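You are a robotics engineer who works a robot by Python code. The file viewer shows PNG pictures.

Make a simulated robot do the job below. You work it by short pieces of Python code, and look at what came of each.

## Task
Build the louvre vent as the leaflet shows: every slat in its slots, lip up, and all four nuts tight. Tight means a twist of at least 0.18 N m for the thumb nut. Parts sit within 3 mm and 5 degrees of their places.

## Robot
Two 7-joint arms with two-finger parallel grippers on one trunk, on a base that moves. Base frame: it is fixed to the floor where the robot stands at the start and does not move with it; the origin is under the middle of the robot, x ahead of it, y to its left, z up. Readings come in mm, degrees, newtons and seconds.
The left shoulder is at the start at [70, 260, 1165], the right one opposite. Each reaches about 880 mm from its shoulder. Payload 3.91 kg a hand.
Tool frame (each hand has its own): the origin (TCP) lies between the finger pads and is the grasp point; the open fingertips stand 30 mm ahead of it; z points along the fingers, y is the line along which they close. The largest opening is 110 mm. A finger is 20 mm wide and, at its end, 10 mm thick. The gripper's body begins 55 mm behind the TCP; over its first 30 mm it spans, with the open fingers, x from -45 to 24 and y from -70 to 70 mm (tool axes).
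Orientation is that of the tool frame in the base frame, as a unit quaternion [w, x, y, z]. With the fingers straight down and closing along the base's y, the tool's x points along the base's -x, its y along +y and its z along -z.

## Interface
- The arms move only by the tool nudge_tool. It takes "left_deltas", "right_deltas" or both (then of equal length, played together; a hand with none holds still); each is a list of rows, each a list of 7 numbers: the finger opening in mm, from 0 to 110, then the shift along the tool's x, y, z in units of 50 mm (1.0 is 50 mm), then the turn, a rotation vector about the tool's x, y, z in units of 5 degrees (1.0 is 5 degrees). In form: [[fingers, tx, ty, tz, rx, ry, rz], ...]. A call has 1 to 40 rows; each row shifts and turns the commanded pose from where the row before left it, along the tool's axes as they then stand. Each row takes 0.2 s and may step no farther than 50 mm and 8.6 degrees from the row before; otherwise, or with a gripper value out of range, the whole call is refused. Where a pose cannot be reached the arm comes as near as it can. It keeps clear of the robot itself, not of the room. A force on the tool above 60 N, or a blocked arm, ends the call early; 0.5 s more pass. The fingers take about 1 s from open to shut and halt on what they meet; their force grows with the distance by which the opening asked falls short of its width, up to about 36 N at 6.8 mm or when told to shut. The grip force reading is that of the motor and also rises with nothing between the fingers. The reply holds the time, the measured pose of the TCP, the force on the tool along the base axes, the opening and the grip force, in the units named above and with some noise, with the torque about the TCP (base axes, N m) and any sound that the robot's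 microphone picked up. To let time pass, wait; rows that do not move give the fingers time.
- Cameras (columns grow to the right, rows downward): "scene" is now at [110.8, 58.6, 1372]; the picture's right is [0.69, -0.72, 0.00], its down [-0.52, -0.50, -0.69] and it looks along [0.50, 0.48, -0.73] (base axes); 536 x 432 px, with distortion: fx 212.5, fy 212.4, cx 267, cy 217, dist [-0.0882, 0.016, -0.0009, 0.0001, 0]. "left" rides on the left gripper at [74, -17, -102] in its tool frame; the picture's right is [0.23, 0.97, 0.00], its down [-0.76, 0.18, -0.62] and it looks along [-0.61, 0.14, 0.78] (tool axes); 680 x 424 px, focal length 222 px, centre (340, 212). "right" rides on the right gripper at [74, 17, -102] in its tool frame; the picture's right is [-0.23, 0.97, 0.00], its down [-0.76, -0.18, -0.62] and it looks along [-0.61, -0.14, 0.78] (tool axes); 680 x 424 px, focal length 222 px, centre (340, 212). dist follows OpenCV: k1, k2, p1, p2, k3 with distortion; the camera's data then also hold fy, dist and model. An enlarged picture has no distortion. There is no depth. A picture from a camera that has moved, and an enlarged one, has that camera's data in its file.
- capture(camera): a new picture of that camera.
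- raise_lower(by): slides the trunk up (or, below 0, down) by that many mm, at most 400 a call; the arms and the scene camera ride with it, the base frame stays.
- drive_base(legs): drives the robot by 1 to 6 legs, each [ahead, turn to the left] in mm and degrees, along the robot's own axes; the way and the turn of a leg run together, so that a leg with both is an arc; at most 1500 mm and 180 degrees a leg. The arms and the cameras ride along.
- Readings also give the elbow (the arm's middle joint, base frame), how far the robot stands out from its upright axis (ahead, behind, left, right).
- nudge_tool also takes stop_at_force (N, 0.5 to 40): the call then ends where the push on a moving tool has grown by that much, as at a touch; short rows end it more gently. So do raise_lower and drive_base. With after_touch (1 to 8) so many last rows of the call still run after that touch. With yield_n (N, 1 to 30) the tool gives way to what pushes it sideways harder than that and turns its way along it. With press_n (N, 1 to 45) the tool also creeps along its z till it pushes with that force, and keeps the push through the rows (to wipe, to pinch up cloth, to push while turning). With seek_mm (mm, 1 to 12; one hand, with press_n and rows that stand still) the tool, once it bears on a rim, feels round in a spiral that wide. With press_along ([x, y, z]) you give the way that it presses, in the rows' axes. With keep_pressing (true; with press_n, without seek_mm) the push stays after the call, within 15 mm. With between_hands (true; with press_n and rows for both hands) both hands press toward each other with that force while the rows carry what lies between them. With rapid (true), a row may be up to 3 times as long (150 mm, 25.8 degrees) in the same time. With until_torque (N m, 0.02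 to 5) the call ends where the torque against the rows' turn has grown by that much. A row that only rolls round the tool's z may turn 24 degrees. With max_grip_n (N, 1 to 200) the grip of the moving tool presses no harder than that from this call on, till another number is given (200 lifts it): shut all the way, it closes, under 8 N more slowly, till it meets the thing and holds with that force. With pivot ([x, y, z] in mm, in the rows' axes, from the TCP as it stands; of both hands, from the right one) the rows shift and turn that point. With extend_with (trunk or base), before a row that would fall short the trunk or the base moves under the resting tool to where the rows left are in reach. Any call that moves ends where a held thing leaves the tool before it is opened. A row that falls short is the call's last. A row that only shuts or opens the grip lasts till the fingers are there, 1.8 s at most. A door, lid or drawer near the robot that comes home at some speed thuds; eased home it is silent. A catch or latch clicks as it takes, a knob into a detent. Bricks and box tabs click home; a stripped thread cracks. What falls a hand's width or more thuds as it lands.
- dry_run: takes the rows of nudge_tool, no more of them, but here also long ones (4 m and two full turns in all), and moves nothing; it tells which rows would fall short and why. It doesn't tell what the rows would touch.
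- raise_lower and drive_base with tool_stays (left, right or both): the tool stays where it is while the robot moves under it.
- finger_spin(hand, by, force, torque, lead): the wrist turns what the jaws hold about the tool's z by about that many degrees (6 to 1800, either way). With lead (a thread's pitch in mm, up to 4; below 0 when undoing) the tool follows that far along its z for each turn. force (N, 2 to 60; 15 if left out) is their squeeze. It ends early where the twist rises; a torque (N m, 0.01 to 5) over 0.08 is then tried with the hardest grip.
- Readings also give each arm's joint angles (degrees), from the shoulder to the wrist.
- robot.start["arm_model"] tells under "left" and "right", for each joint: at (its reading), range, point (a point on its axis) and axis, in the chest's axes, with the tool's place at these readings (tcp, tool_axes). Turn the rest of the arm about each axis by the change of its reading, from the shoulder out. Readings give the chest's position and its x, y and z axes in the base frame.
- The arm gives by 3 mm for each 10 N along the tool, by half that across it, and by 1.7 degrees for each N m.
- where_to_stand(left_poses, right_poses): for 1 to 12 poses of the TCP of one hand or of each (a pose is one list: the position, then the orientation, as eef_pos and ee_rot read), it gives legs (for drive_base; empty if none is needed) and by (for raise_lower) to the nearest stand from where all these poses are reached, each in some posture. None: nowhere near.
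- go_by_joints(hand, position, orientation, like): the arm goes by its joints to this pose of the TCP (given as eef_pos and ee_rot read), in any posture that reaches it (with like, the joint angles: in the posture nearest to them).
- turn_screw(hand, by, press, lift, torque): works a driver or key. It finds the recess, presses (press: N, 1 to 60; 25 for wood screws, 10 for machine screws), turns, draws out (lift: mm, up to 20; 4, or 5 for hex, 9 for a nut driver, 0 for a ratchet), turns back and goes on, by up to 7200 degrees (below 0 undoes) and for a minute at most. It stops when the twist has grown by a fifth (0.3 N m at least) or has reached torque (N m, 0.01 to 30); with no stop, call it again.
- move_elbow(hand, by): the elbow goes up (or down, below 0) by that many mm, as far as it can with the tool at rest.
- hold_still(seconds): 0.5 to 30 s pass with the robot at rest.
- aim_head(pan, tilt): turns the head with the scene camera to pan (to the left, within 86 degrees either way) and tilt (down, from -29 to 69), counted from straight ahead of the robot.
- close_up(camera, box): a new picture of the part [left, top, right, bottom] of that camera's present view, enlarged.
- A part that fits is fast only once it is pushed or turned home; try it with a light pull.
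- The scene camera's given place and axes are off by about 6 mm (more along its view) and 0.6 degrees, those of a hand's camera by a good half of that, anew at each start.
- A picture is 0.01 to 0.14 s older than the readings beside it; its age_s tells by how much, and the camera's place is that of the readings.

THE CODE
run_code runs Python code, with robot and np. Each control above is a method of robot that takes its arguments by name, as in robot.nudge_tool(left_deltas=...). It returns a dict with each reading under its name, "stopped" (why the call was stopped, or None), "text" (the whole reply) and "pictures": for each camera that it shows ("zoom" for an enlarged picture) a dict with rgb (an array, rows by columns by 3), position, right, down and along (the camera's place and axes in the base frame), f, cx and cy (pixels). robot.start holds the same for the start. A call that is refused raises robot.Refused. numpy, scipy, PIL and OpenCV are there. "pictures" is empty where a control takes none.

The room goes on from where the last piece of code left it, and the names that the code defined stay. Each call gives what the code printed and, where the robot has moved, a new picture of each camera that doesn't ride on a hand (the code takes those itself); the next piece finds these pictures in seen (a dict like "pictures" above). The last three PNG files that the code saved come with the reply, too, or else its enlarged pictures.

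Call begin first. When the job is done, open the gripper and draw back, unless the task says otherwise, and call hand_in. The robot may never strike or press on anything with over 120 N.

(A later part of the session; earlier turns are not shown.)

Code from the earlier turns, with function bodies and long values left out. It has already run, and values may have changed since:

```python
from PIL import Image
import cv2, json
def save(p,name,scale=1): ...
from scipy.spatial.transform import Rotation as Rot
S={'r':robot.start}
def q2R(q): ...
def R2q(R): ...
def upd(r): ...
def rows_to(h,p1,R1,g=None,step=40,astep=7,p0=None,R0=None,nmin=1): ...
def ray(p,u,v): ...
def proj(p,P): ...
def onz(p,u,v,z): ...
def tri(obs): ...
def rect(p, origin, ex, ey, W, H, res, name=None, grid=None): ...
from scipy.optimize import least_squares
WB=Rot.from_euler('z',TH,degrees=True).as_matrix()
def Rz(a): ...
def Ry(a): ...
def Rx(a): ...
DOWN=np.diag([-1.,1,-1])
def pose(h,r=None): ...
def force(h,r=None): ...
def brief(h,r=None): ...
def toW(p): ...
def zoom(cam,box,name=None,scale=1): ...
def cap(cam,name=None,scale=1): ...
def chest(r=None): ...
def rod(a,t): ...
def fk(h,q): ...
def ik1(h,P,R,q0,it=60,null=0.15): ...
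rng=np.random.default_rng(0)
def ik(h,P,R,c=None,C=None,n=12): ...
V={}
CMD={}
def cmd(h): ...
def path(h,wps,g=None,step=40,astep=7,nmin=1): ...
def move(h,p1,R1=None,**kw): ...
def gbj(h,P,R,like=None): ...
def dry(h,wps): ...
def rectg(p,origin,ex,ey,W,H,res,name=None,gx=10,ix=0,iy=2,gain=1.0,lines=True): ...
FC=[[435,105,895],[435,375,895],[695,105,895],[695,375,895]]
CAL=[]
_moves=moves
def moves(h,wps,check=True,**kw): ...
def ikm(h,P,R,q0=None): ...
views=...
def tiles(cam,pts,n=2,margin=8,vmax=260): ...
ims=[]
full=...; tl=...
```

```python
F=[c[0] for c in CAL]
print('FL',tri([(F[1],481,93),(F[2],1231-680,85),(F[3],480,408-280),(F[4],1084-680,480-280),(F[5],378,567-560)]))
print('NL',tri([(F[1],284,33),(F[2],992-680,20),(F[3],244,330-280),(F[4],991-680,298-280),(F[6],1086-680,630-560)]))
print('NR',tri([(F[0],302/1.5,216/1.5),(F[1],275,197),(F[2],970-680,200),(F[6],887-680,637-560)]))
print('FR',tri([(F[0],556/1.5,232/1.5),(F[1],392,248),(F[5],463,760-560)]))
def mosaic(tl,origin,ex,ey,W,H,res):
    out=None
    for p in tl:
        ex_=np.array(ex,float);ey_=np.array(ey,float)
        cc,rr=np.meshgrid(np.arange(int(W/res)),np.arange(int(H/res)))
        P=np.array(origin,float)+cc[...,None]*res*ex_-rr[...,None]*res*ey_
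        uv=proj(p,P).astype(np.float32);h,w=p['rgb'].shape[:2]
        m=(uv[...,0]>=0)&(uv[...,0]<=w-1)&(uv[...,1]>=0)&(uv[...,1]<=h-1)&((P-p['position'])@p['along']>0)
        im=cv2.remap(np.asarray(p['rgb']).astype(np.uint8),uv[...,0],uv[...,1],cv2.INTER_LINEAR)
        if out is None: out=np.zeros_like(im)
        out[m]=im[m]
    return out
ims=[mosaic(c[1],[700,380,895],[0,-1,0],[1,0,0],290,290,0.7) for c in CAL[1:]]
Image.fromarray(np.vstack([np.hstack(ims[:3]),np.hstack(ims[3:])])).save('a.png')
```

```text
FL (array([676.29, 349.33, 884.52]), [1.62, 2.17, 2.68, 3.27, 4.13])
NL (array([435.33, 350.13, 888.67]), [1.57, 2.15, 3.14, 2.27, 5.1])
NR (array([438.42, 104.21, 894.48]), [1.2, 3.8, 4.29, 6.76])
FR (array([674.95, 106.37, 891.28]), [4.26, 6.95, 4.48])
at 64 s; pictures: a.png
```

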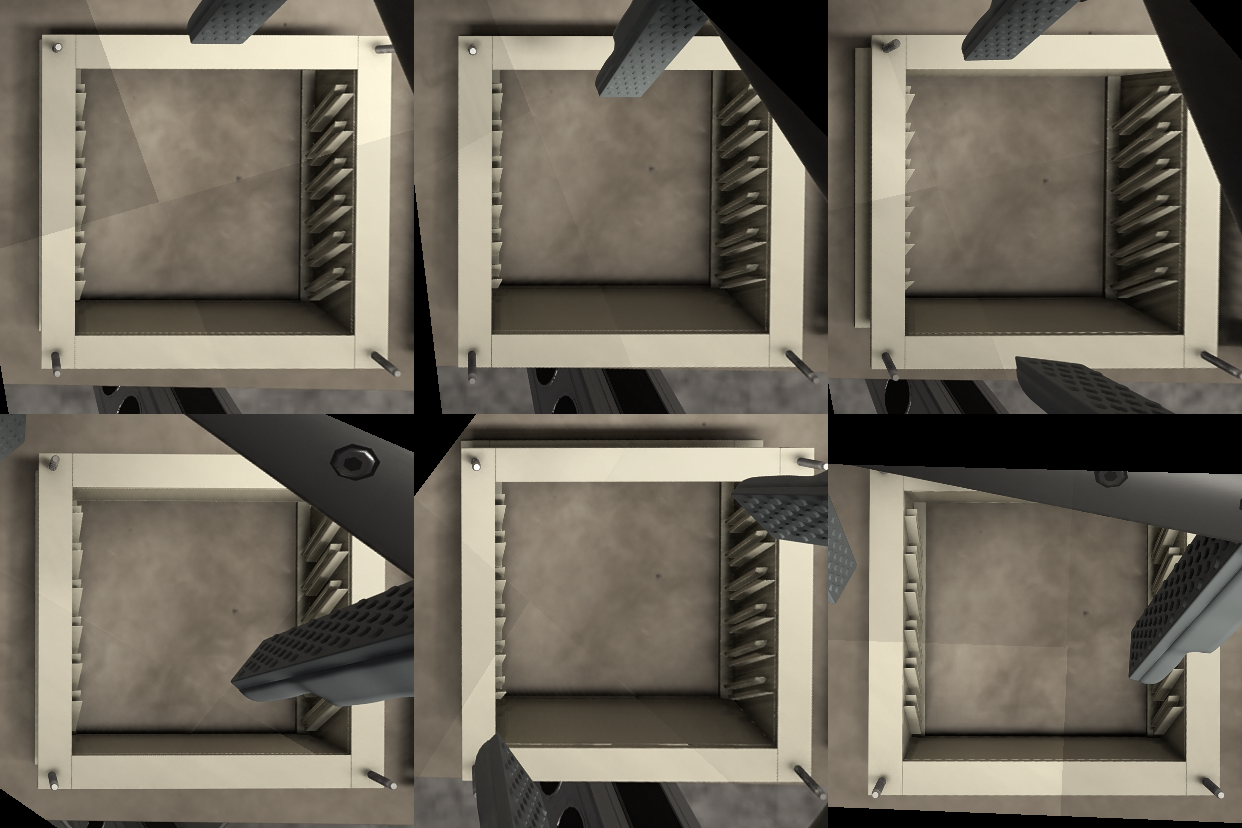

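```python
from scipy.ndimage import gaussian_filter1d, map_coordinates
def sample(tl,P):
    out=np.full(P.shape[:-1],np.nan)
    for p in tl:
        if 'gray' not in p: p['gray']=np.asarray(p['rgb']).astype(float).mean(2)
        uv=proj(p,P);h,w=p['gray'].shape
        m=(uv[...,0]>=1)&(uv[...,0]<=w-2)&(uv[...,1]>=1)&(uv[...,1]<=h-2)&((P-p['position'])@p['along']>0)
        m=m.all(-1)
        if m.any(): out[m]=map_coordinates(p['gray'],[uv[m][...,1],uv[m][...,0]],order=1)
    return out
def find_edges(tl,a,b,nrm,lo=-8,hi=8,minb=150,mind=14,n=40):
    # bright side at -nrm ; first significant drop going along +nrm
    a=np.array(a,float);b=np.array(b,float);nrm=np.array(nrm,float)
    s=np.arange(lo,hi,0.1);t=np.linspace(0,1,n)
    P=a+(b-a)*t[:,None,None]+s[None,:,None]*nrm
    I=sample(tl,P);pts=[]
    for i in range(n):
        v=I[i]
        if np.isnan(v).any() or v[:10].mean()<minb or v[:10].std()>5: continue
        v=gaussian_filter1d(v,1.5);k=np.nonzero(v<v[:10].mean()-mind)[0]
        if len(k)==0 or k[0]<8 or k[0]>len(s)-10: continue
        g=-np.gradient(v);k0=k[0];j=k0-4+np.argmax(g[k0-4:k0+7])
        den=g[j-1]-2*g[j]+g[j+1];d=0.5*(g[j-1]-g[j+1])/den if den<0 else 0
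        pts.append((t[i],s[j]+0.1*np.clip(d,-1,1),g[j]))
    if len(pts)<6: return np.zeros((0,3))
    pts=np.array(pts);best=None
    for it in range(100):
        i,j=rng.choice(len(pts),2,replace=False)
        k=(pts[j,1]-pts[i,1])/(pts[j,0]-pts[i,0])
        if abs(k)/np.linalg.norm(b-a)>0.05: continue
        m=np.abs(pts[:,1]-pts[i,1]-k*(pts[:,0]-pts[i,0]))<0.2
        if best is None or m.sum()>best.sum(): best=m
    if best is None or best.sum()<6: return np.zeros((0,3))
    pts=pts[best];return a+(b-a)*pts[:,:1]+pts[:,1:2]*nrm
def frame_edges(fp):
    cx,cy,z,yaw,ox,oy,ix,iy=fp;R=Rz(yaw);c=np.array([cx,cy,z]);E=[]
    for ax,half,oth,sg in [(0,ox,oy,1),(1,oy,ox,1),(0,ix,iy,-1),(1,iy,ix,-1)]:
        for s in (1,-1):
            e=np.zeros(3);e[ax]=s;o=np.zeros(3);o[1-ax]=1
            L=oth-(22 if sg>0 else 4)
            E.append((c+R@(e*half-o*L),c+R@(e*half+o*L),R@e*sg))
    return E
NOM={'left':None}
def camR(p): return np.array([p['right'],p['down'],p['along']]).T
HE={'left':np.zeros(6),'right':np.zeros(6)}
def corr(p,he=None,dv=None):
    if he is None: he=HE.get(p['cam'],np.zeros(6))
    q=dict(p);R=camR(p);R2=R@Rot.from_rotvec(np.radians(he[3:6])).as_matrix()
    pos=p['position']+R@he[:3]
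    if dv is not None: pos=pos+dv[:3];R2=Rot.from_rotvec(np.radians(dv[3:])).as_matrix()@R2
    q['position']=pos;q['right'],q['down'],q['along']=R2.T
    return q
def measure(CAL,fp,he=None,dvs=None,win=8):
    obs=[]
    for vi,(full,tl) in enumerate(CAL):
        for p in tl:
            if 'gray' not in p: p['gray']=np.asarray(p['rgb']).astype(float).mean(2)
        dv=None if dvs is None else dvs[vi]
        tc=[corr(p,he,dv) for p in tl];fc=corr(full,he,dv)
        for ei,(a,b,nr) in enumerate(frame_edges(fp)):
            P=find_edges(tc,a,b,nr,-win,win)
            if len(P): 
                d=(P-fc['position'])@camR(fc);obs.append((vi,ei,d/d[:,2:]))
    return obs
def resid(CAL,obs,fp,he,dvs=None):
    E=frame_edges(fp);out=[]
    fcs=[corr(c[0],he,None if dvs is None else dvs[i]) for i,c in enumerate(CAL)]
    for vi,ei,d in obs:
        fc=fcs[vi];D=d@camR(fc).T;a,b,nr=E[ei]
        n=np.cross(b-a,a-fc['position']);n/=np.linalg.norm(n)
        P=D*((fp[2]-fc['position'][2])/D[:,2])[:,None]
        out.append(P@n)
    return out
fp=np.array([558.5,229.5,895,0,116.5,121.5,92.5,97.5])
obs=measure(CAL,fp)
print([(o[0],o[1],len(o[2])) for o in obs])
def fit1(x): return np.r_[np.concatenate(resid(CAL,obs,x[:8],x[8:14])),x[8:11]/3*0.3,x[11:14]/0.4*0.3]
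s=least_squares(fit1,np.r_[fp,np.zeros(6)],loss='soft_l1',f_scale=0.3)
print(s.x,np.std(s.fun))
for o,r_ in zip(obs,resid(CAL,obs,s.x[:8],s.x[8:])): print((o[0],o[1],round(r_.mean(),2),round(r_.std(),2)),end=' ')
```

```text
[(0, 0, 27), (0, 1, 24), (0, 3, 34), (0, 4, 28), (0, 5, 24), (0, 7, 40), (1, 0, 29), (1, 1, 38), (1, 2, 40), (1, 3, 39), (1, 4, 38), (1, 5, 38), (1, 6, 40), (1, 7, 37), (2, 0, 14), (2, 1, 35), (2, 2, 40), (2, 3, 25), (2, 4, 23), (2, 5, 38), (2, 6, 40), (2, 7, 31), (3, 0, 25), (3, 1, 25), (3, 2, 40), (3, 3, 20), (3, 4, 30), (3, 5, 38), (3, 6, 32), (3, 7, 26), (4, 0, 24), (4, 1, 38), (4, 2, 38), (4, 3, 12), (4, 4, 27), (4, 5, 35), (4, 6, 38), (4, 7, 14), (5, 0, 38), (5, 1, 33), (5, 2, 35), (5, 3, 30), (5, 4, 34), (5, 5, 36), (5, 6, 33), (5, 7, 10), (6, 2, 40), (6, 3, 15), (6, 6, 40), (6, 7, 15)]
[554.81 225.23 895.02   0.49 118.22 123.11  94.5   99.44  -0.76  -0.51  -0.57  -0.37  -0.43  -0.77] 0.47047175690529214
(0, 0, np.float64(0.12), np.float64(0.03)) (0, 1, np.float64(-0.03), np.float64(0.07)) (0, 3, np.float64(-0.03), np.float64(0.04)) (0, 4, np.float64(0.06), np.float64(0.04)) (0, 5, np.float64(-0.02), np.float64(0.1)) (0, 7, np.float64(-0.04), np.float64(0.06)) (1, 0, np.float64(0.16), np.float64(0.12)) (1, 1, np.float64(0.12), np.float64(0.16)) (1, 2, np.float64(0.62), np.float64(0.05)) (1, 3, np.float64(0.4), np.float64(0.07)) (1, 4, np.float64(0.28), np.float64(0.13)) (1, 5, np.float64(0.15), np.float64(0.14)) (1, 6, np.float64(0.79), np.float64(0.06)) (1, 7, np.float64(0.54), np.float64(0.08)) (2, 0, np.float64(0.14), np.float64(0.02)) (2, 1, np.float64(-0.27), np.float64(0.08)) (2, 2, np.float64(-0.38), np.float64(0.07)) (2, 3, np.float64(0.12), np.float64(0.05)) (2, 4, np.float64(0.14), np.float64(0.03)) (2, 5, np.float64(-0.26), np.float64(0.08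)) (2, 6, np.float64(-0.29), np.float64(0.06)) (2, 7, np.float64(0.13), np.float64(0.05)) (3, 0, np.float64(-0.57), np.float64(0.05)) (3, 1, np.float64(0.14), np.float64(0.16)) (3, 2, np.float64(-0.45), np.float64(0.05)) (3, 3, np.float64(-1.38), np.float64(0.08)) (3, 4, np.float64(-0.58), np.float64(0.05)) (3, 5, np.float64(0.1), np.float64(0.12)) (3, 6, np.float64(-0.42), np.float64(0.07)) (3, 7, np.float64(-1.14), np.float64(0.12)) (4, 0, np.float64(0.34), np.float64(0.06)) (4, 1, np.float64(-0.25), np.float64(0.04)) (4, 2, np.float64(0.81), np.float64(0.03)) (4, 3, np.float64(0.98), np.float64(0.04)) (4, 4, np.float64(0.2), np.float64(0.06)) (4, 5, np.float64(-0.18), np.float64(0.06)) (4, 6, np.float64(1.0), np.float64(0.05)) (4, 7, np.float64(0.99), np.float64(0.04)) (5, 0, np.float64(-0.29), np.float64(0.05)) (5, 1, np.float64(0.58), np.float64(0.07)) (5, 2, np.float64(0.14), np.float64(0.05)) (5, 3, np.float64(-0.4), np.float64(0.07)) (5, 4, np.float64(-0.32), np.float64(0.08)) (5, 5, np.float64(0.32), np.float64(0.07)) (5, 6, np.float64(0.13), np.float64(0.05)) (5, 7, np.float64(-0.41), np.float64(0.05)) (6, 2, np.float64(-0.35), np.float64(0.06)) (6, 3, np.float64(-0.67), np.float64(0.05)) (6, 6, np.float64(-0.34), np.float64(0.06)) (6, 7, np.float64(-0.77), np.float64(0.08))
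at 64 s; pictures: none, as the robot has not moved
```

```python
fp=s.x[:8].copy();HE['left']=s.x[8:].copy()
obs=measure(CAL,fp,HE['left'],win=4)
nv=len(CAL)
def fit2(x):
    dv=x[14:].reshape(nv,6)
    return np.r_[np.concatenate(resid(CAL,obs,x[:8],x[8:14],dv))/0.3,x[8:11]/2.5,x[11:14]/0.4,(dv[:,:3]/0.5).ravel(),(dv[:,3:]/0.15).ravel()]
s2=least_squares(fit2,np.r_[fp,HE['left'],np.zeros(nv*6)],loss='soft_l1',f_scale=2)
print(s2.x[:14]);print(s2.x[14:].reshape(nv,6));print(np.std(np.concatenate(resid(CAL,obs,s2.x[:8],s2.x[8:14],s2.x[14:].reshape(nv,6)))))
fp=s2.x[:8].copy();HE['left']=s2.x[8:14].copy();DV=s2.x[14:].reshape(nv,6)
def register(full,tl,fp,dv0=None,wins=(7,3),sp=3,sr=0.6,verbose=True):
    dv=np.zeros(6) if dv0 is None else np.array(dv0,float);he=HE[full['cam']];C_=[(full,tl)]
    for w in wins:
        ob=measure(C_,fp,he,[dv],win=w)
        f=lambda x: np.r_[np.concatenate(resid(C_,ob,fp,he,[x]))/0.3,x[:3]/sp,x[3:]/sr]
        dv=least_squares(f,dv,loss='soft_l1',f_scale=1).x
    if verbose: print('reg',dv,'edges',[(o[1],len(o[2])) for o in ob],'rms %.2f'%np.std(np.concatenate(resid(C_,ob,fp,he,[dv]))))
    return dv
def toF(p,fp):
    # camera in frame coordinates (origin: centre of the top face)
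    q=dict(p);R=Rz(fp[3]);q['position']=R.T@(p['position']-fp[:3])
    for k in ['right','down','along']: q[k]=R.T@p[k]
    return q
dv4=register(V['f4'],[V['f4'],V['f4z']],fp,dv0=[-3,-4,0,0,0,0],sp=6,sr=1)
dv1=register(V['f1'],[V['f1']],fp,dv0=[-3,-4,0,0,0,0],sp=6,sr=1)
P4=toF(corr(V['f4z'],None,dv4),fp);P42=toF(corr(V['f4z2'],None,dv4),fp);P1=toF(corr(V['f1'],None,dv1),fp)
print(P4['position'],P1['position'])
a=rectg(P4,[-100,-91,5],[1,0,0],[0,0,1],200,55,0.16,gain=1.8)
b=rectg(P1,[-100,-91,5],[1,0,0],[0,0,1],200,55,0.16,gain=1.2)
Image.fromarray(np.vstack([a,b])).save('a.png')
```

```text
[555.12 225.28 896.38   0.18 118.12 122.99  94.42  99.39  -1.13   1.48  -1.16  -0.18  -0.47  -0.5 ]
[[-0.03  0.04  0.02 -0.02  0.01 -0.03]
 [-0.01 -0.39  0.09  0.01  0.03  0.07]
 [ 0.06  0.85  0.32 -0.01  0.1  -0.03]
 [-0.29  0.01 -0.34  0.12  0.01 -0.01]
 [-0.14 -0.27  0.57 -0.08 -0.07 -0.01]
 [ 0.   -0.39 -0.55  0.05  0.01 -0.02]
 [ 0.43  0.31 -0.11  0.09 -0.09 -0.05]]
0.06478084390405534
reg [ 0.98  1.88  0.48 -0.03 -0.09  0.01] edges [(0, 24), (1, 16), (3, 31), (4, 12), (5, 21), (7, 22)] rms 0.14
reg [ 1.18 -0.03 -0.64 -0.05  0.1  -0.05] edges [(0, 40), (1, 25), (2, 28), (3, 36), (4, 38), (5, 34), (6, 35), (7, 40)] rms 0.13
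[-11.73  91.29 102.73] [-31.71 107.64 307.72]
at 64 s; pictures: a.png
```

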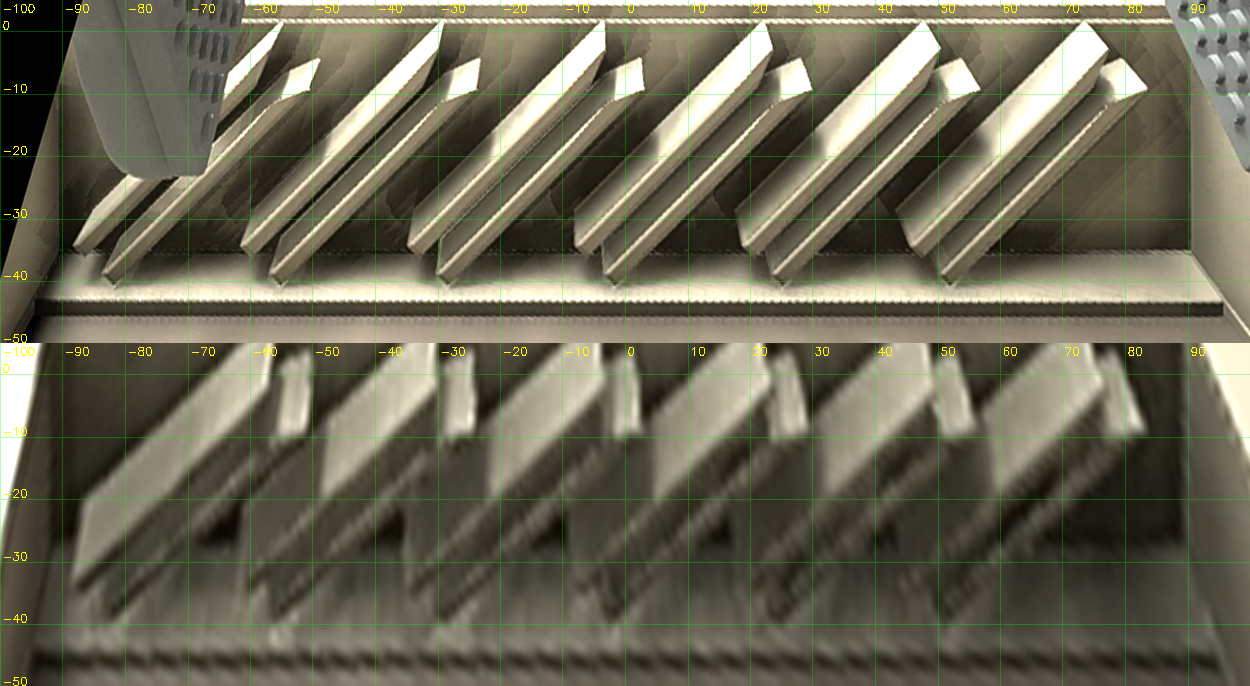

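```python
a=rectg(P42,[10,-91,5],[1,0,0],[0,0,1],85,52,0.07,'a.png',gx=5,gain=1.8)
r=moves('left',[([590,420,1040],Ry(10)@Rz(-60)@DOWN),([560,560,1020],Rz(-90)@DOWN)]);upd(robot.hold_still(seconds=0.5))
V['r1']=cap('left','b.png',1.5)
```

```text
left t 66.9 p [ 559.4  560.  1020. ] z [-0.007, 0.003, -1.0] y [1.0, 0.005, -0.007] F [ 0.4 -0.3 -0.5] M [ 0.02  0.04 -0.01] w 110.0 gf 0.1 stop None q [77, 123, -124, 116, -47, -12, 18]
at 67 s; pictures: scene, a.png, b.png
```

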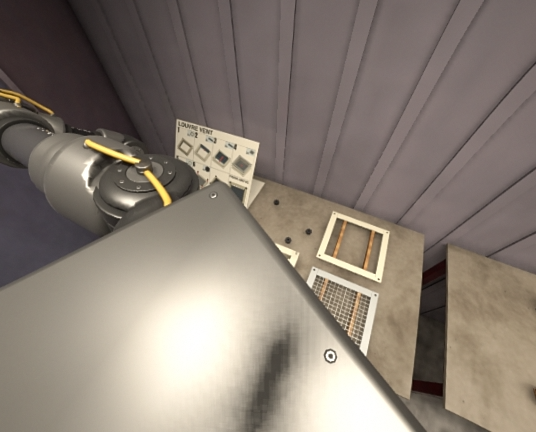

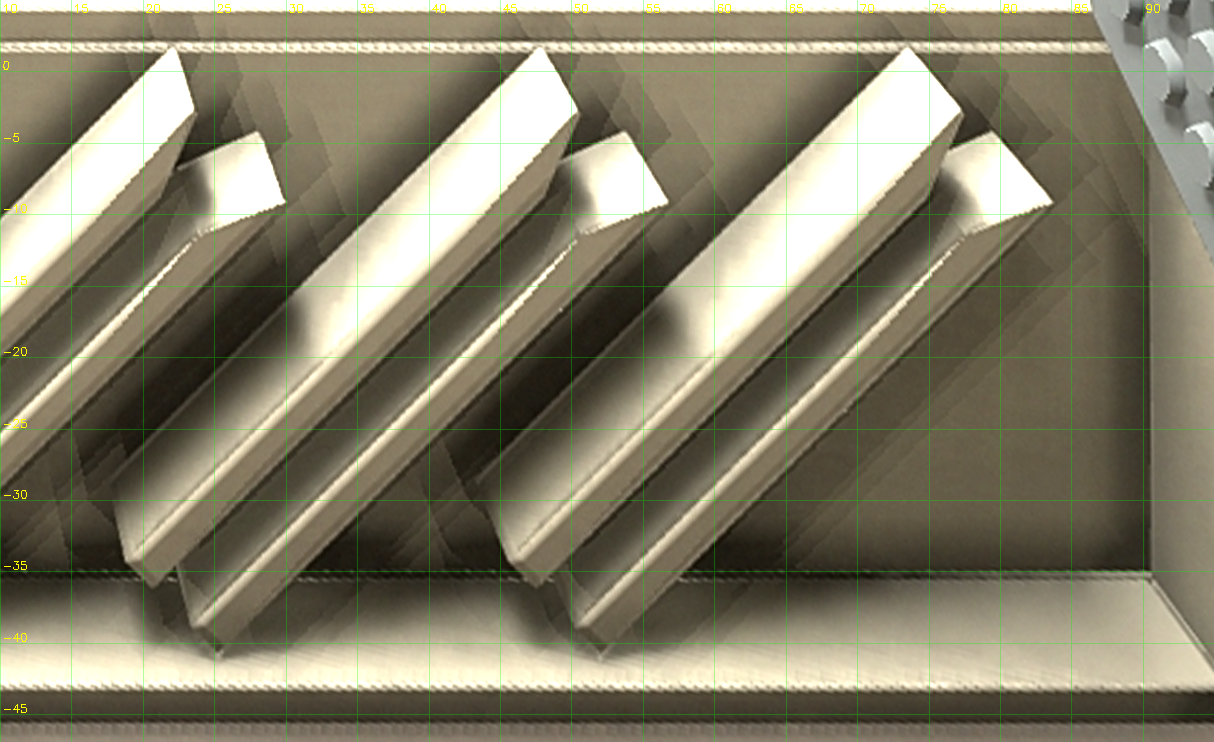

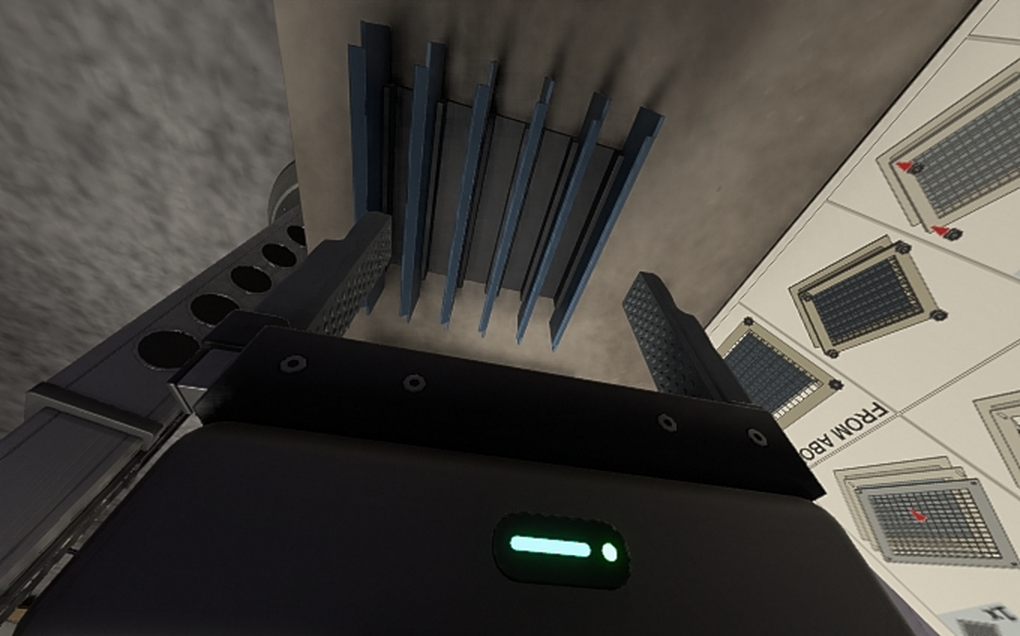

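```python
V['r1a']=zoom('left',[220,0,460,120],'a.png',1.8)
V['r1b']=zoom('left',[230,160,400,250],'b.png',1.5)
z=zoom('scene',[175,125,235,175],'c.png',2)
```

```text
at 67 s; pictures: a.png, b.png, c.png
```

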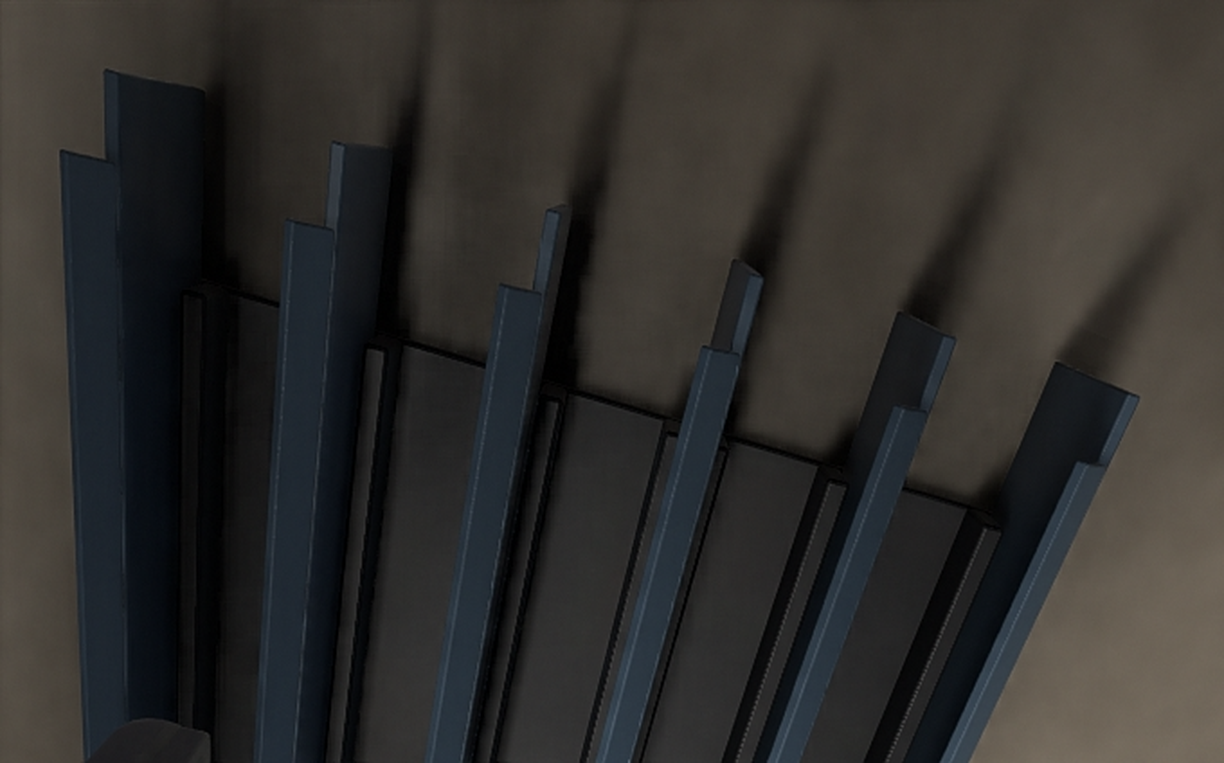

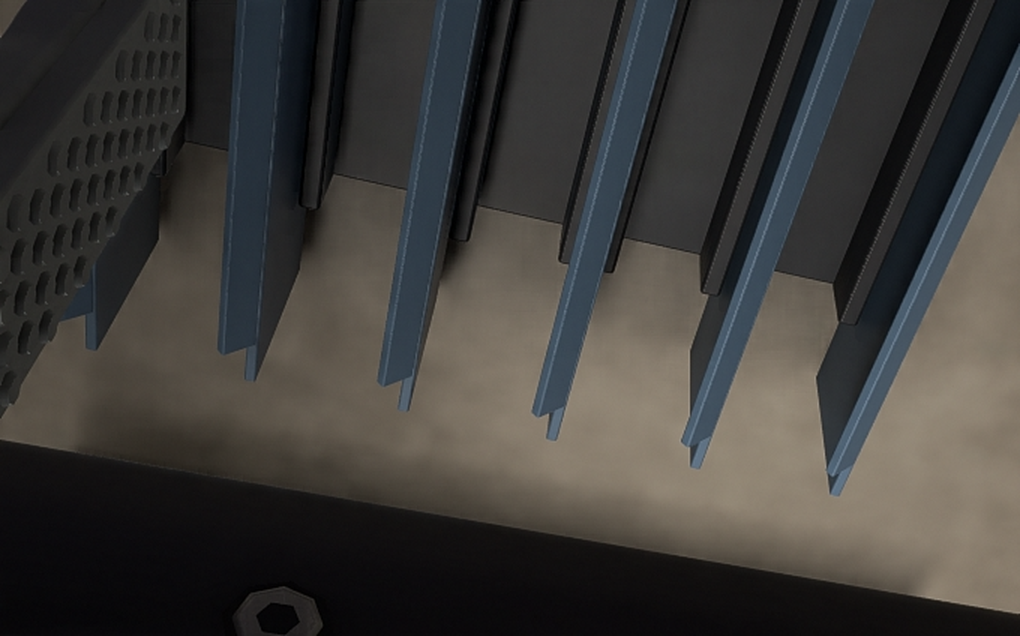

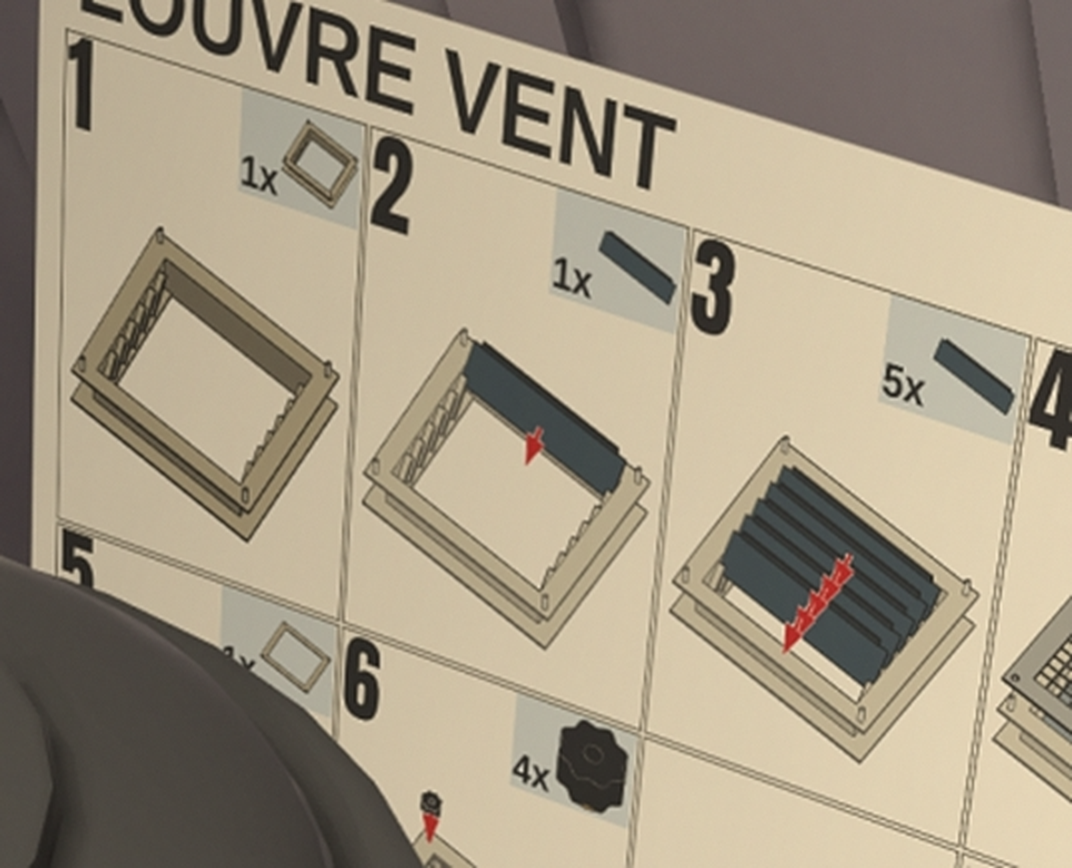

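```python
r=move('left',[550,640,960],Rx(-30)@Rz(-90)@DOWN);upd(robot.hold_still(seconds=0.5))
V['r2']=cap('left','a.png',1.5)
V['r2a']=zoom('left',[220,0,480,160],'b.png',1.8)
```

```text
left t 69.2 p [549.8 640.1 961.5] z [-0.004, -0.498, -0.867] y [1.0, -0.005, -0.001] F [ 0.5 -0.5  0.4] M [ 0.01 -0.02 -0.01] w 110.0 gf 0.1 stop None q [107, 121, -147, 63, -59, 38, -23]
at 70 s; pictures: scene, a.png, b.png
```

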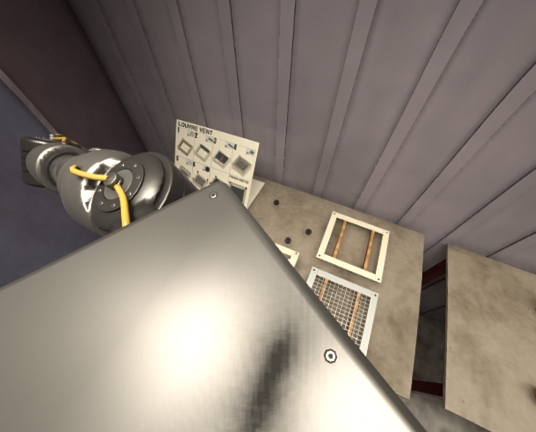

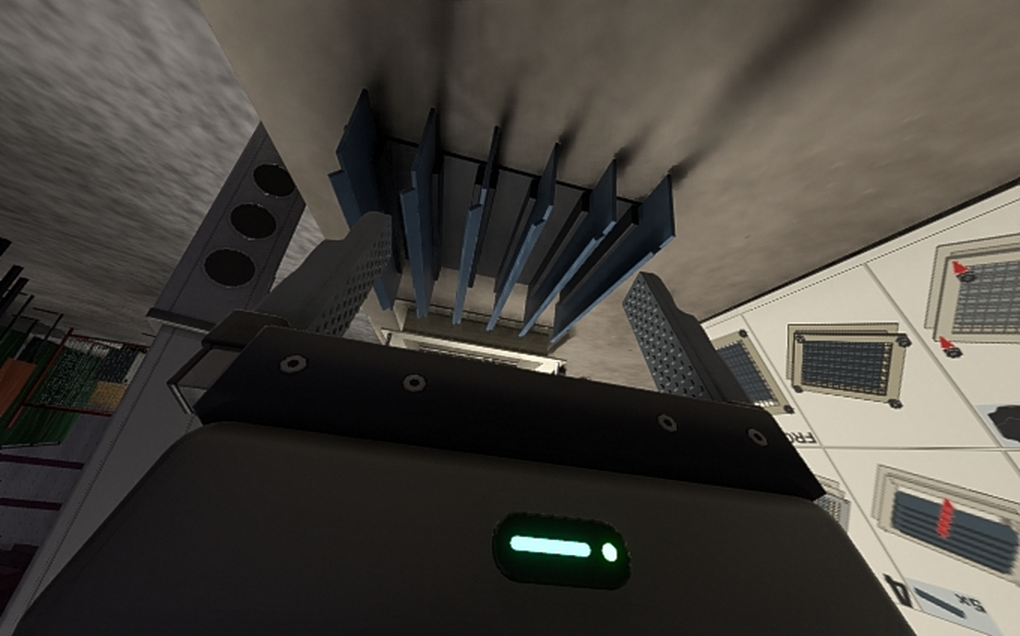

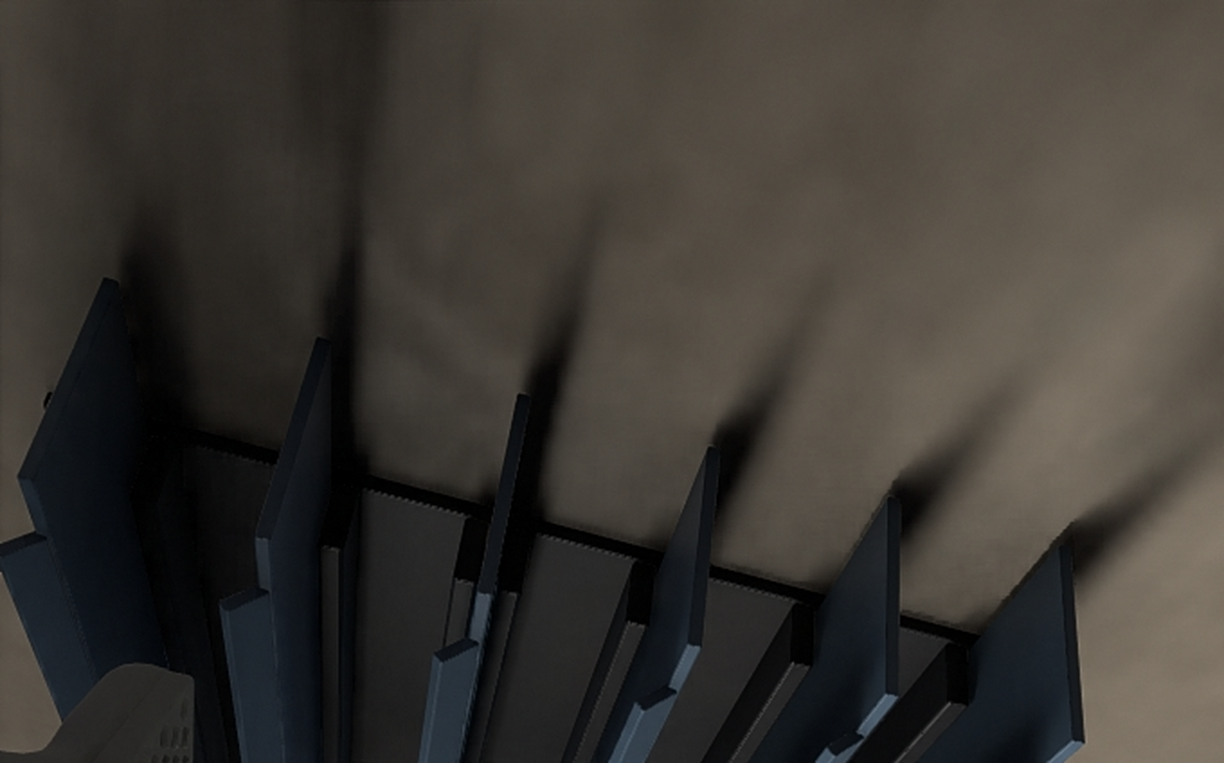

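```python
A=corr(V['r1a']);B=corr(V['r2a']);Cc=corr(V['r1b'])
def T2(a,b): return tri([(A,(a[0]+.5)/1.8-.5,(a[1]+.5)/1.8-.5),(B,(b[0]+.5)/1.8-.5,(b[1]+.5)/1.8-.5)])
LE=[]
for a,b in zip([(112,71),(339,143),(554,209),(755,276),(948,336),(1131,395)],[(27,476),(263,538),(484,594),(694,645),(892,695),(1078,741)]):
    P,e=T2(a,b);LE.append(P);print(P,e)
print('bot',T2((203,91),(117,281)),T2((1058,362),(1060,545)),T2((392,149),(330,339)),T2((899,311),(889,497)))
print('lip3 tip',T2((499,285),(433,653)),T2((506,286),(442,660)),'root',T2((541,293),(477,646)))
print('lip2 tip',T2((287,220),(220,600)),T2((295,221),(227,610)),'root',T2((333,230),(268,595)))
zt=np.mean([p[2] for p in LE])
RE=[onz(Cc,u/1.5,v/1.5,zt) for u,v in [(92,349),(250,380),(404,411),(552,440),(695,468),(836,494)]]
for l,r_ in zip(LE,RE): print(r_,np.linalg.norm(l-r_).round(1),np.degrees(np.arctan2(r_[0]-l[0],l[1]-r_[1])).round(2))
print('thick',onz(A,105/1.8,70/1.8,zt)-onz(A,119/1.8,73/1.8,zt),onz(A,1123/1.8,393/1.8,zt)-onz(A,1139/1.8,397/1.8,zt))
```

```text
[462.82 626.61 896.99] [0.74, 0.74]
[496.93 626.1  897.53] [0.88, 0.88]
[530.84 625.82 897.89] [1.03, 1.03]
[564.78 624.84 897.22] [0.84, 0.84]
[598.82 624.48 897.49] [0.75, 0.75]
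[632.94 623.83 897.28] [0.73, 0.73]
bot (array([463.69, 626.43, 853.75]), [0.82, 0.82]) (array([632.66, 623.83, 853.66]), [1.2, 1.2]) (array([497.91, 626.2 , 853.73]), [0.87, 0.87]) (array([598.28, 624.48, 853.79]), [1.08, 1.08])
lip3 tip (array([524.39, 614.36, 901.8 ]), [0.99, 0.99]) (array([525.81, 614.58, 902.95]), [0.77, 0.77]) root (array([531.08, 614.62, 898.67]), [0.96, 0.96])
lip2 tip (array([490.42, 614.92, 901.45]), [0.99, 0.99]) (array([492.02, 615.24, 903.27]), [1.03, 1.03]) root (array([497.12, 615.08, 898.53]), [0.87, 0.87])
[461.16 428.15 897.4 ] 198.5 -0.48
[495.2  427.65 897.4 ] 198.5 -0.5
[529.54 426.91 897.4 ] 198.9 -0.38
[563.61 426.41 897.4 ] 198.4 -0.34
[597.61 425.93 897.4 ] 198.6 -0.35
[632.04 425.94 897.4 ] 197.9 -0.26
thick [-2.05 -0.14  0.  ] [-2.97 -0.1   0.  ]
at 70 s; pictures: none, as the robot has not moved
```

```python
poses=[([690,250,975],25),([655,250,935],25),([520,250,935],25),([555,250,975],25),([454,552,915],-20),([624,552,915],-20),([440,552,985],-20),([610,552,985],-20),([560,400,990],0),([630,225,930],0),([500,225,930],0)]
def evalstand(c,C):
    mg=[]
    for P,tilt in poses:
        R=Ry(tilt)@Rz(-90)@DOWN
        q,err,m,pts=ik1('left',C.T@(np.array(P)-c),C.T@R,[70,55,-100,90,-65,10,45],it=35)
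        mg.append(round(m) if err<2 else -round(err))
    return mg
print('now',evalstand(*chest()))
res=[]
c0=chest()[0]
for back in [0,50,100,150,200]:
  for hd in [0,-15,-30]:
   for cz in [1340,1420]:
    c=c0-back*np.array([.86,-.51,0]);c[2]=cz
    mg=evalstand(c,Rz(hd));res.append((min(mg),back,hd,cz,mg))
res.sort(key=lambda x:-x[0])
for x in res[:12]:print(x)
```

```text
now [15, 18, 20, 18, 21, 42, -54, 30, 10, 21, 8]
(14, 50, -15, 1420, [14, 16, 17, 16, 26, 42, 15, 30, 17, 18, 15])
(14, 100, -30, 1420, [14, 17, 19, 17, 29, 42, 17, 30, 16, 20, 17])
(13, 0, 0, 1420, [13, 14, 16, 16, 27, 45, 16, 33, 16, 18, 15])
(13, 0, -15, 1420, [15, 16, 17, 16, 28, 39, 17, 28, 13, 18, 13])
(13, 100, -15, 1420, [13, 14, 17, 17, 26, 45, 14, 33, 16, 19, 16])
(13, 150, -30, 1420, [13, 16, 19, 17, 27, 45, 16, 33, 21, 20, 17])
(13, 200, -30, 1420, [13, 14, 18, 16, 28, 49, 16, 37, 18, 20, 18])
(12, 50, 0, 1420, [12, 13, 16, 16, 27, 45, 16, 36, 16, 18, 16])
(11, 50, -30, 1420, [15, 17, 20, 17, 29, 40, 16, 29, 12, 20, 11])
(7, 150, -15, 1420, [7, 14, 17, 16, 27, 50, 15, 38, 16, 19, 17])
(6, 0, 0, 1340, [14, 15, 16, 16, 15, 34, 6, 25, 11, 17, 9])
(5, 50, 0, 1340, [12, 14, 17, 17, 15, 34, 5, 24, 13, 17, 16])
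at 70 s; pictures: none, as the robot has not moved
```

```python
r=move('left',[640,500,1030],Rz(-90)@DOWN)
r=upd(robot.drive_base(legs=[[-150,0]]));CMD.clear();print(chest());brief('left');brief('right')
r=upd(robot.aim_head(pan=42,tilt=52))
r=move('left',[550,560,1020],Rz(-90)@DOWN);upd(robot.hold_still(seconds=0.5))
V['r3']=cap('left','a.png',1.5)
```

```text
left t 71.8 p [ 641.2  500.  1028.6] z [-0.0, 0.004, -1.0] y [1.0, 0.002, -0.0] F [-0.   0.7 -0.3] M [-0.   -0.01 -0.02] w 110.0 gf 0.1 stop None q [99, 115, -124, 117, -68, -15, 31]
(array([  70.79,  136.88, 1424.9 ]), array([[ 0.86,  0.51, -0.  ],
       [-0.51,  0.86,  0.  ],
       [ 0.  , -0.  ,  1.  ]]))
left t 73.7 p [ 511.2  576.7 1028.5] z [0.002, 0.004, -1.0] y [1.0, 0.0, 0.002] F [-0.6  0.6  0.8] M [-0.01  0.03  0.02] w 110.0 gf 0.0 stop None q [99, 115, -125, 117, -68, -15, 31]
right t 73.7 p [ 299.  -380.4 1254.8] z [0.005, 0.004, -1.0] y [0.862, -0.506, 0.003] F [ 0.3  0.1 -0.1] M [0.01 0.02 0.02] w 110.1 gf 0.0 stop None q [127, 44, -126, 119, -70, 18, -111]
left t 75.9 p [ 550.   559.3 1021.2] z [0.001, 0.006, -1.0] y [1.0, 0.0, 0.001] F [ 0.4 -1.   0.4] M [ 0.01 -0.06 -0.02] w 110.0 gf 0.1 stop None q [100, 107, -128, 112, -65, -14, 34]
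at 76 s; pictures: scene, a.png
```

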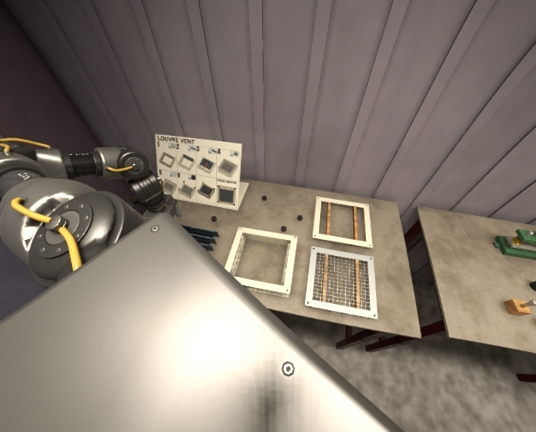

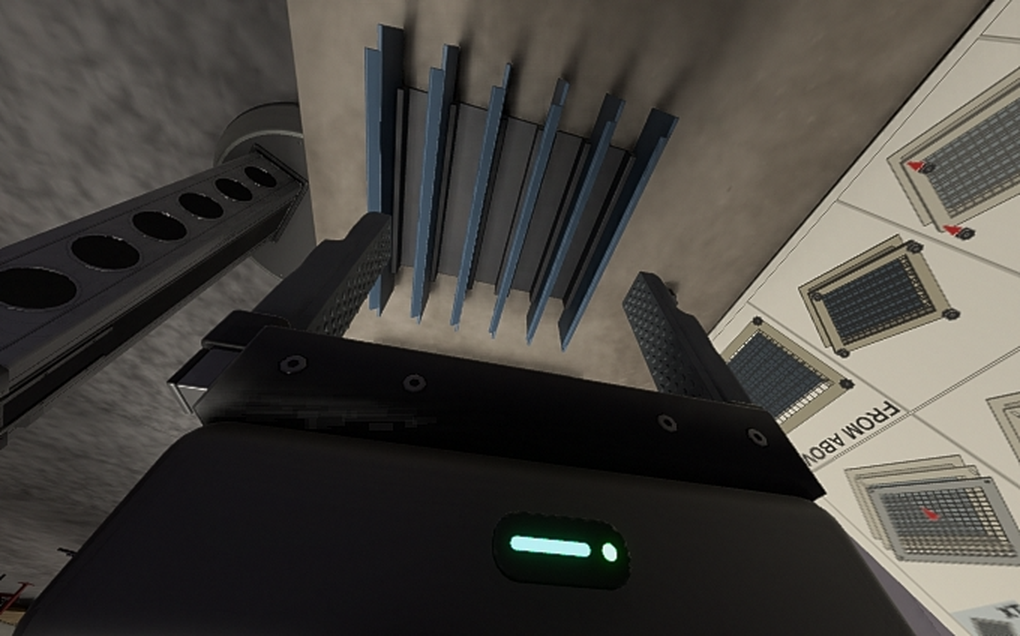

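```python
SL,SW=198.0,43.8
def slat_lines(c,R):
    # slat frame: origin top edge centre; axes columns: s (down the width), n (lip side), l (to the left)
    L=[]
    def box(prof,hl):
        for s_,n_ in prof: L.append((np.array([s_,n_,-hl]),np.array([s_,n_,hl])))
        for sg in (-1,1):
            for i in range(len(prof)):
                a=prof[i];b=prof[(i+1)%len(prof)];L.append((np.array([a[0],a[1],sg*hl]),np.array([b[0],b[1],sg*hl])))
    box([(0,-1),(0,1),(SW,1),(SW,-1)],SL/2);box([(-0.7,-0.7),(0.7,0.7),(-4.3,6.4),(-5.7,5.0)],SL/2-11)
    return [(c+R@a,c+R@b) for a,b in L]
def overlay(p,lines,name=None,scale=1.8,gain=1.0,col=(0,255,0),im=None):
    if im is None:
        im=cv2.resize(np.clip(np.asarray(p['rgb'])*float(gain),0,255).astype(np.uint8),None,fx=scale,fy=scale,interpolation=cv2.INTER_CUBIC)
    for a,b in lines:
        P=a+(b-a)*np.linspace(0,1,12)[:,None];P=P[(P-p['position'])@p['along']>5]
        if len(P)<2: continue
        uv=(proj(p,P)+.5)*scale-.5
        uv=np.clip(uv,-1e5,1e5)
        cv2.polylines(im,[(uv*16).astype(np.int32)],False,col,1,cv2.LINE_AA,4)
    if name: Image.fromarray(im).save(name)
    return im
RACK=[(l+r_)/2 for l,r_ in zip(LE,RE)]
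for c in RACK: c[2]=897.4
RS=Rz(0.4)@np.array([[0,-1,0],[0,0,1],[-1,0,0]],float)
RS=Rz(-0.4)@np.array([[0,-1,0],[0,0,1],[-1,0,0]],float)
print([ (RACK[0]+RS@[0,0,99]),LE[0]])
PHI=19.6;OFF=24
def grasp_pose(c,d=11,phi=PHI,off=OFF):
    ph=np.radians(phi);gap=d*np.sin(ph)+2*np.cos(ph)
    tip=np.array([d,1,off])-gap/2*np.array([np.sin(ph),np.cos(ph),0]);zt=np.array([np.cos(ph),-np.sin(ph),0])
    z_=RS@zt;x_=RS@np.array([0,0,1.]);R=np.array([x_,np.cross(z_,x_),z_]).T
    return c+RS@(tip-30*zt),R
Pg,Rg=grasp_pose(RACK[5]);print(Pg,Rg)
r=move('left',Pg-Rg[:,2]*30,Rg,g=20,still=3)
z=zoom('left',[240,0,480,260]);V['g1']=z
overlay(corr(z),sum([slat_lines(c,RS) for c in RACK[3:]],[]),'a.png',gain=1.8,scale=2);
```

```text
[array([462.68, 626.38, 897.4 ]), array([462.82, 626.61, 896.99])]
[624.22 548.94 915.6 ] [[ 0.01  0.94  0.34]
 [ 1.   -0.01 -0.  ]
 [ 0.    0.34 -0.94]]
left t 77.7 p [613.5 548.6 945.1] z [0.338, -0.004, -0.941] y [0.941, -0.006, 0.338] F [-0.2 -0.   0.3] M [-0.    0.01  0.03] w 20.1 gf 0.1 stop None q [86, 93, -148, 105, -11, -23, 29]
   > left_mean force: [0.83, 0.19, -0.79]
   > right_mean force: [0.07, -0.18, 0.09]
at 78 s; pictures: scene, a.png
```

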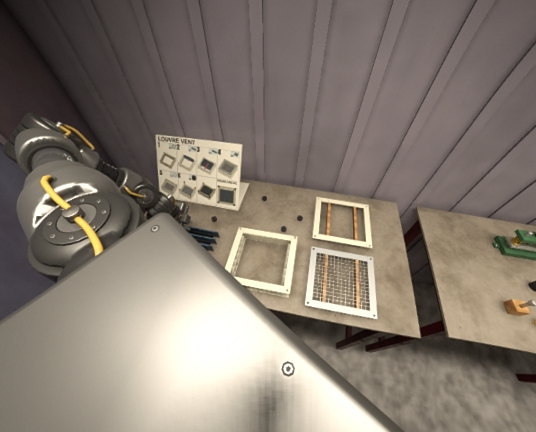

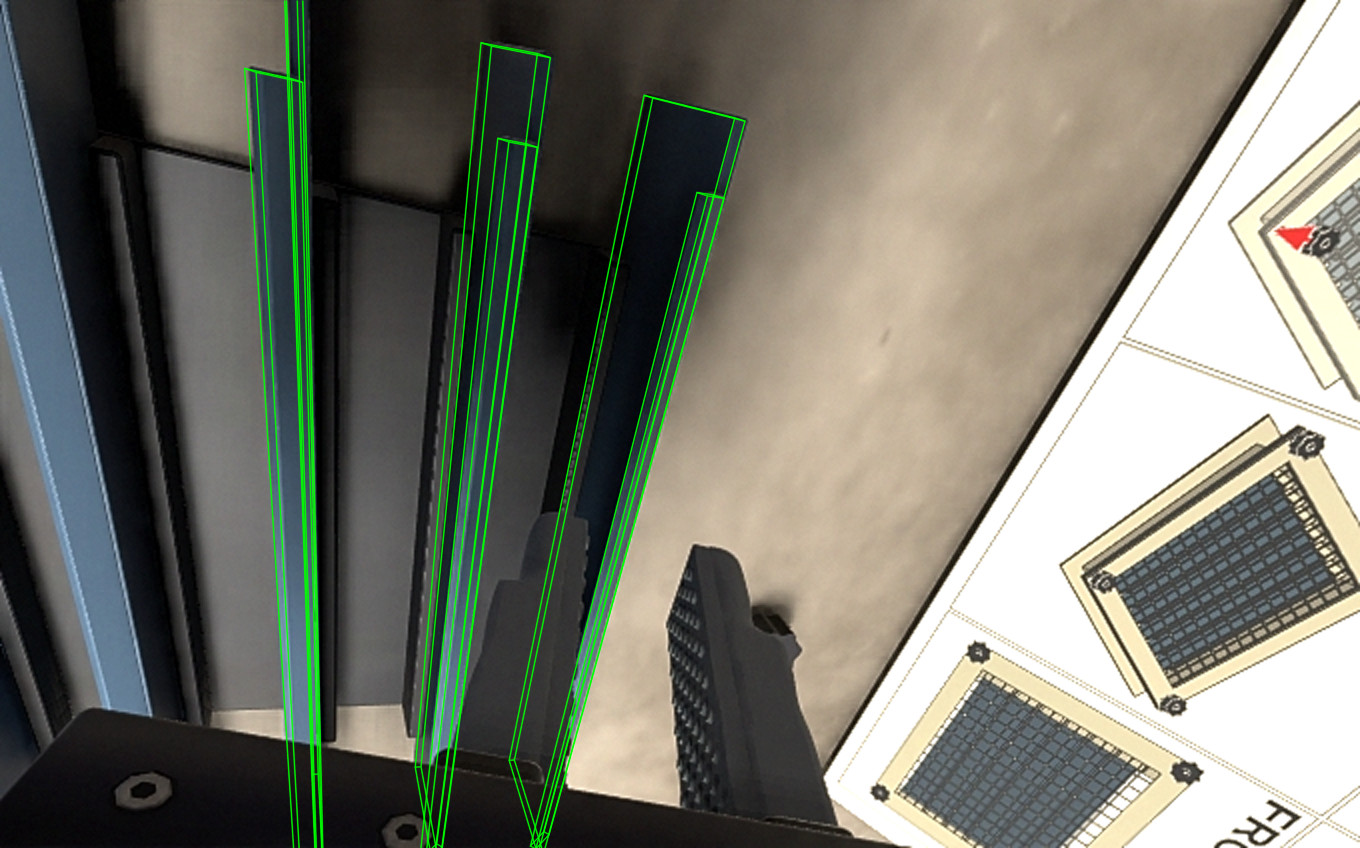

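```python
print(S['r']['left_elbow'])
r=upd(robot.move_elbow(hand='left',by=-90));brief('left');print(WB.T@np.array(r['left_elbow']))
def finger_lines(P,R,w):
    L=[]
    for sg in (-1,1):
        c=[np.array([x,sg*y,30.]) for x,y in [(-10,w/2),(10,w/2),(10,w/2+10),(-10,w/2+10)]]
        for i in range(4): L.append((c[i],c[(i+1)%4]));L.append((c[i],c[i]-[0,0,30]))
    return [(P+R@a,P+R@b) for a,b in L]
upd(robot.hold_still(seconds=0.5))
z=zoom('left',[290,140,400,240])
overlay(corr(z),finger_lines(z['tp'],z['tR'],20),'a.png',gain=1.8,scale=1.8);
```

```text
[134.4, 782.8, 1401.3]
left t 78.2 p [614.  548.4 944.7] z [0.338, -0.004, -0.941] y [0.941, -0.006, 0.338] F [-0.4  0.4  0.1] M [ 0.02 -0.01 -0.03] w 20.1 gf 0.1 stop None q [86, 93, -148, 105, -11, -23, 29]
   > left hand out of reach, approached as far as the arm can: row 1
[ 456.85  652.22 1402.  ]
at 79 s; pictures: scene, a.png
```

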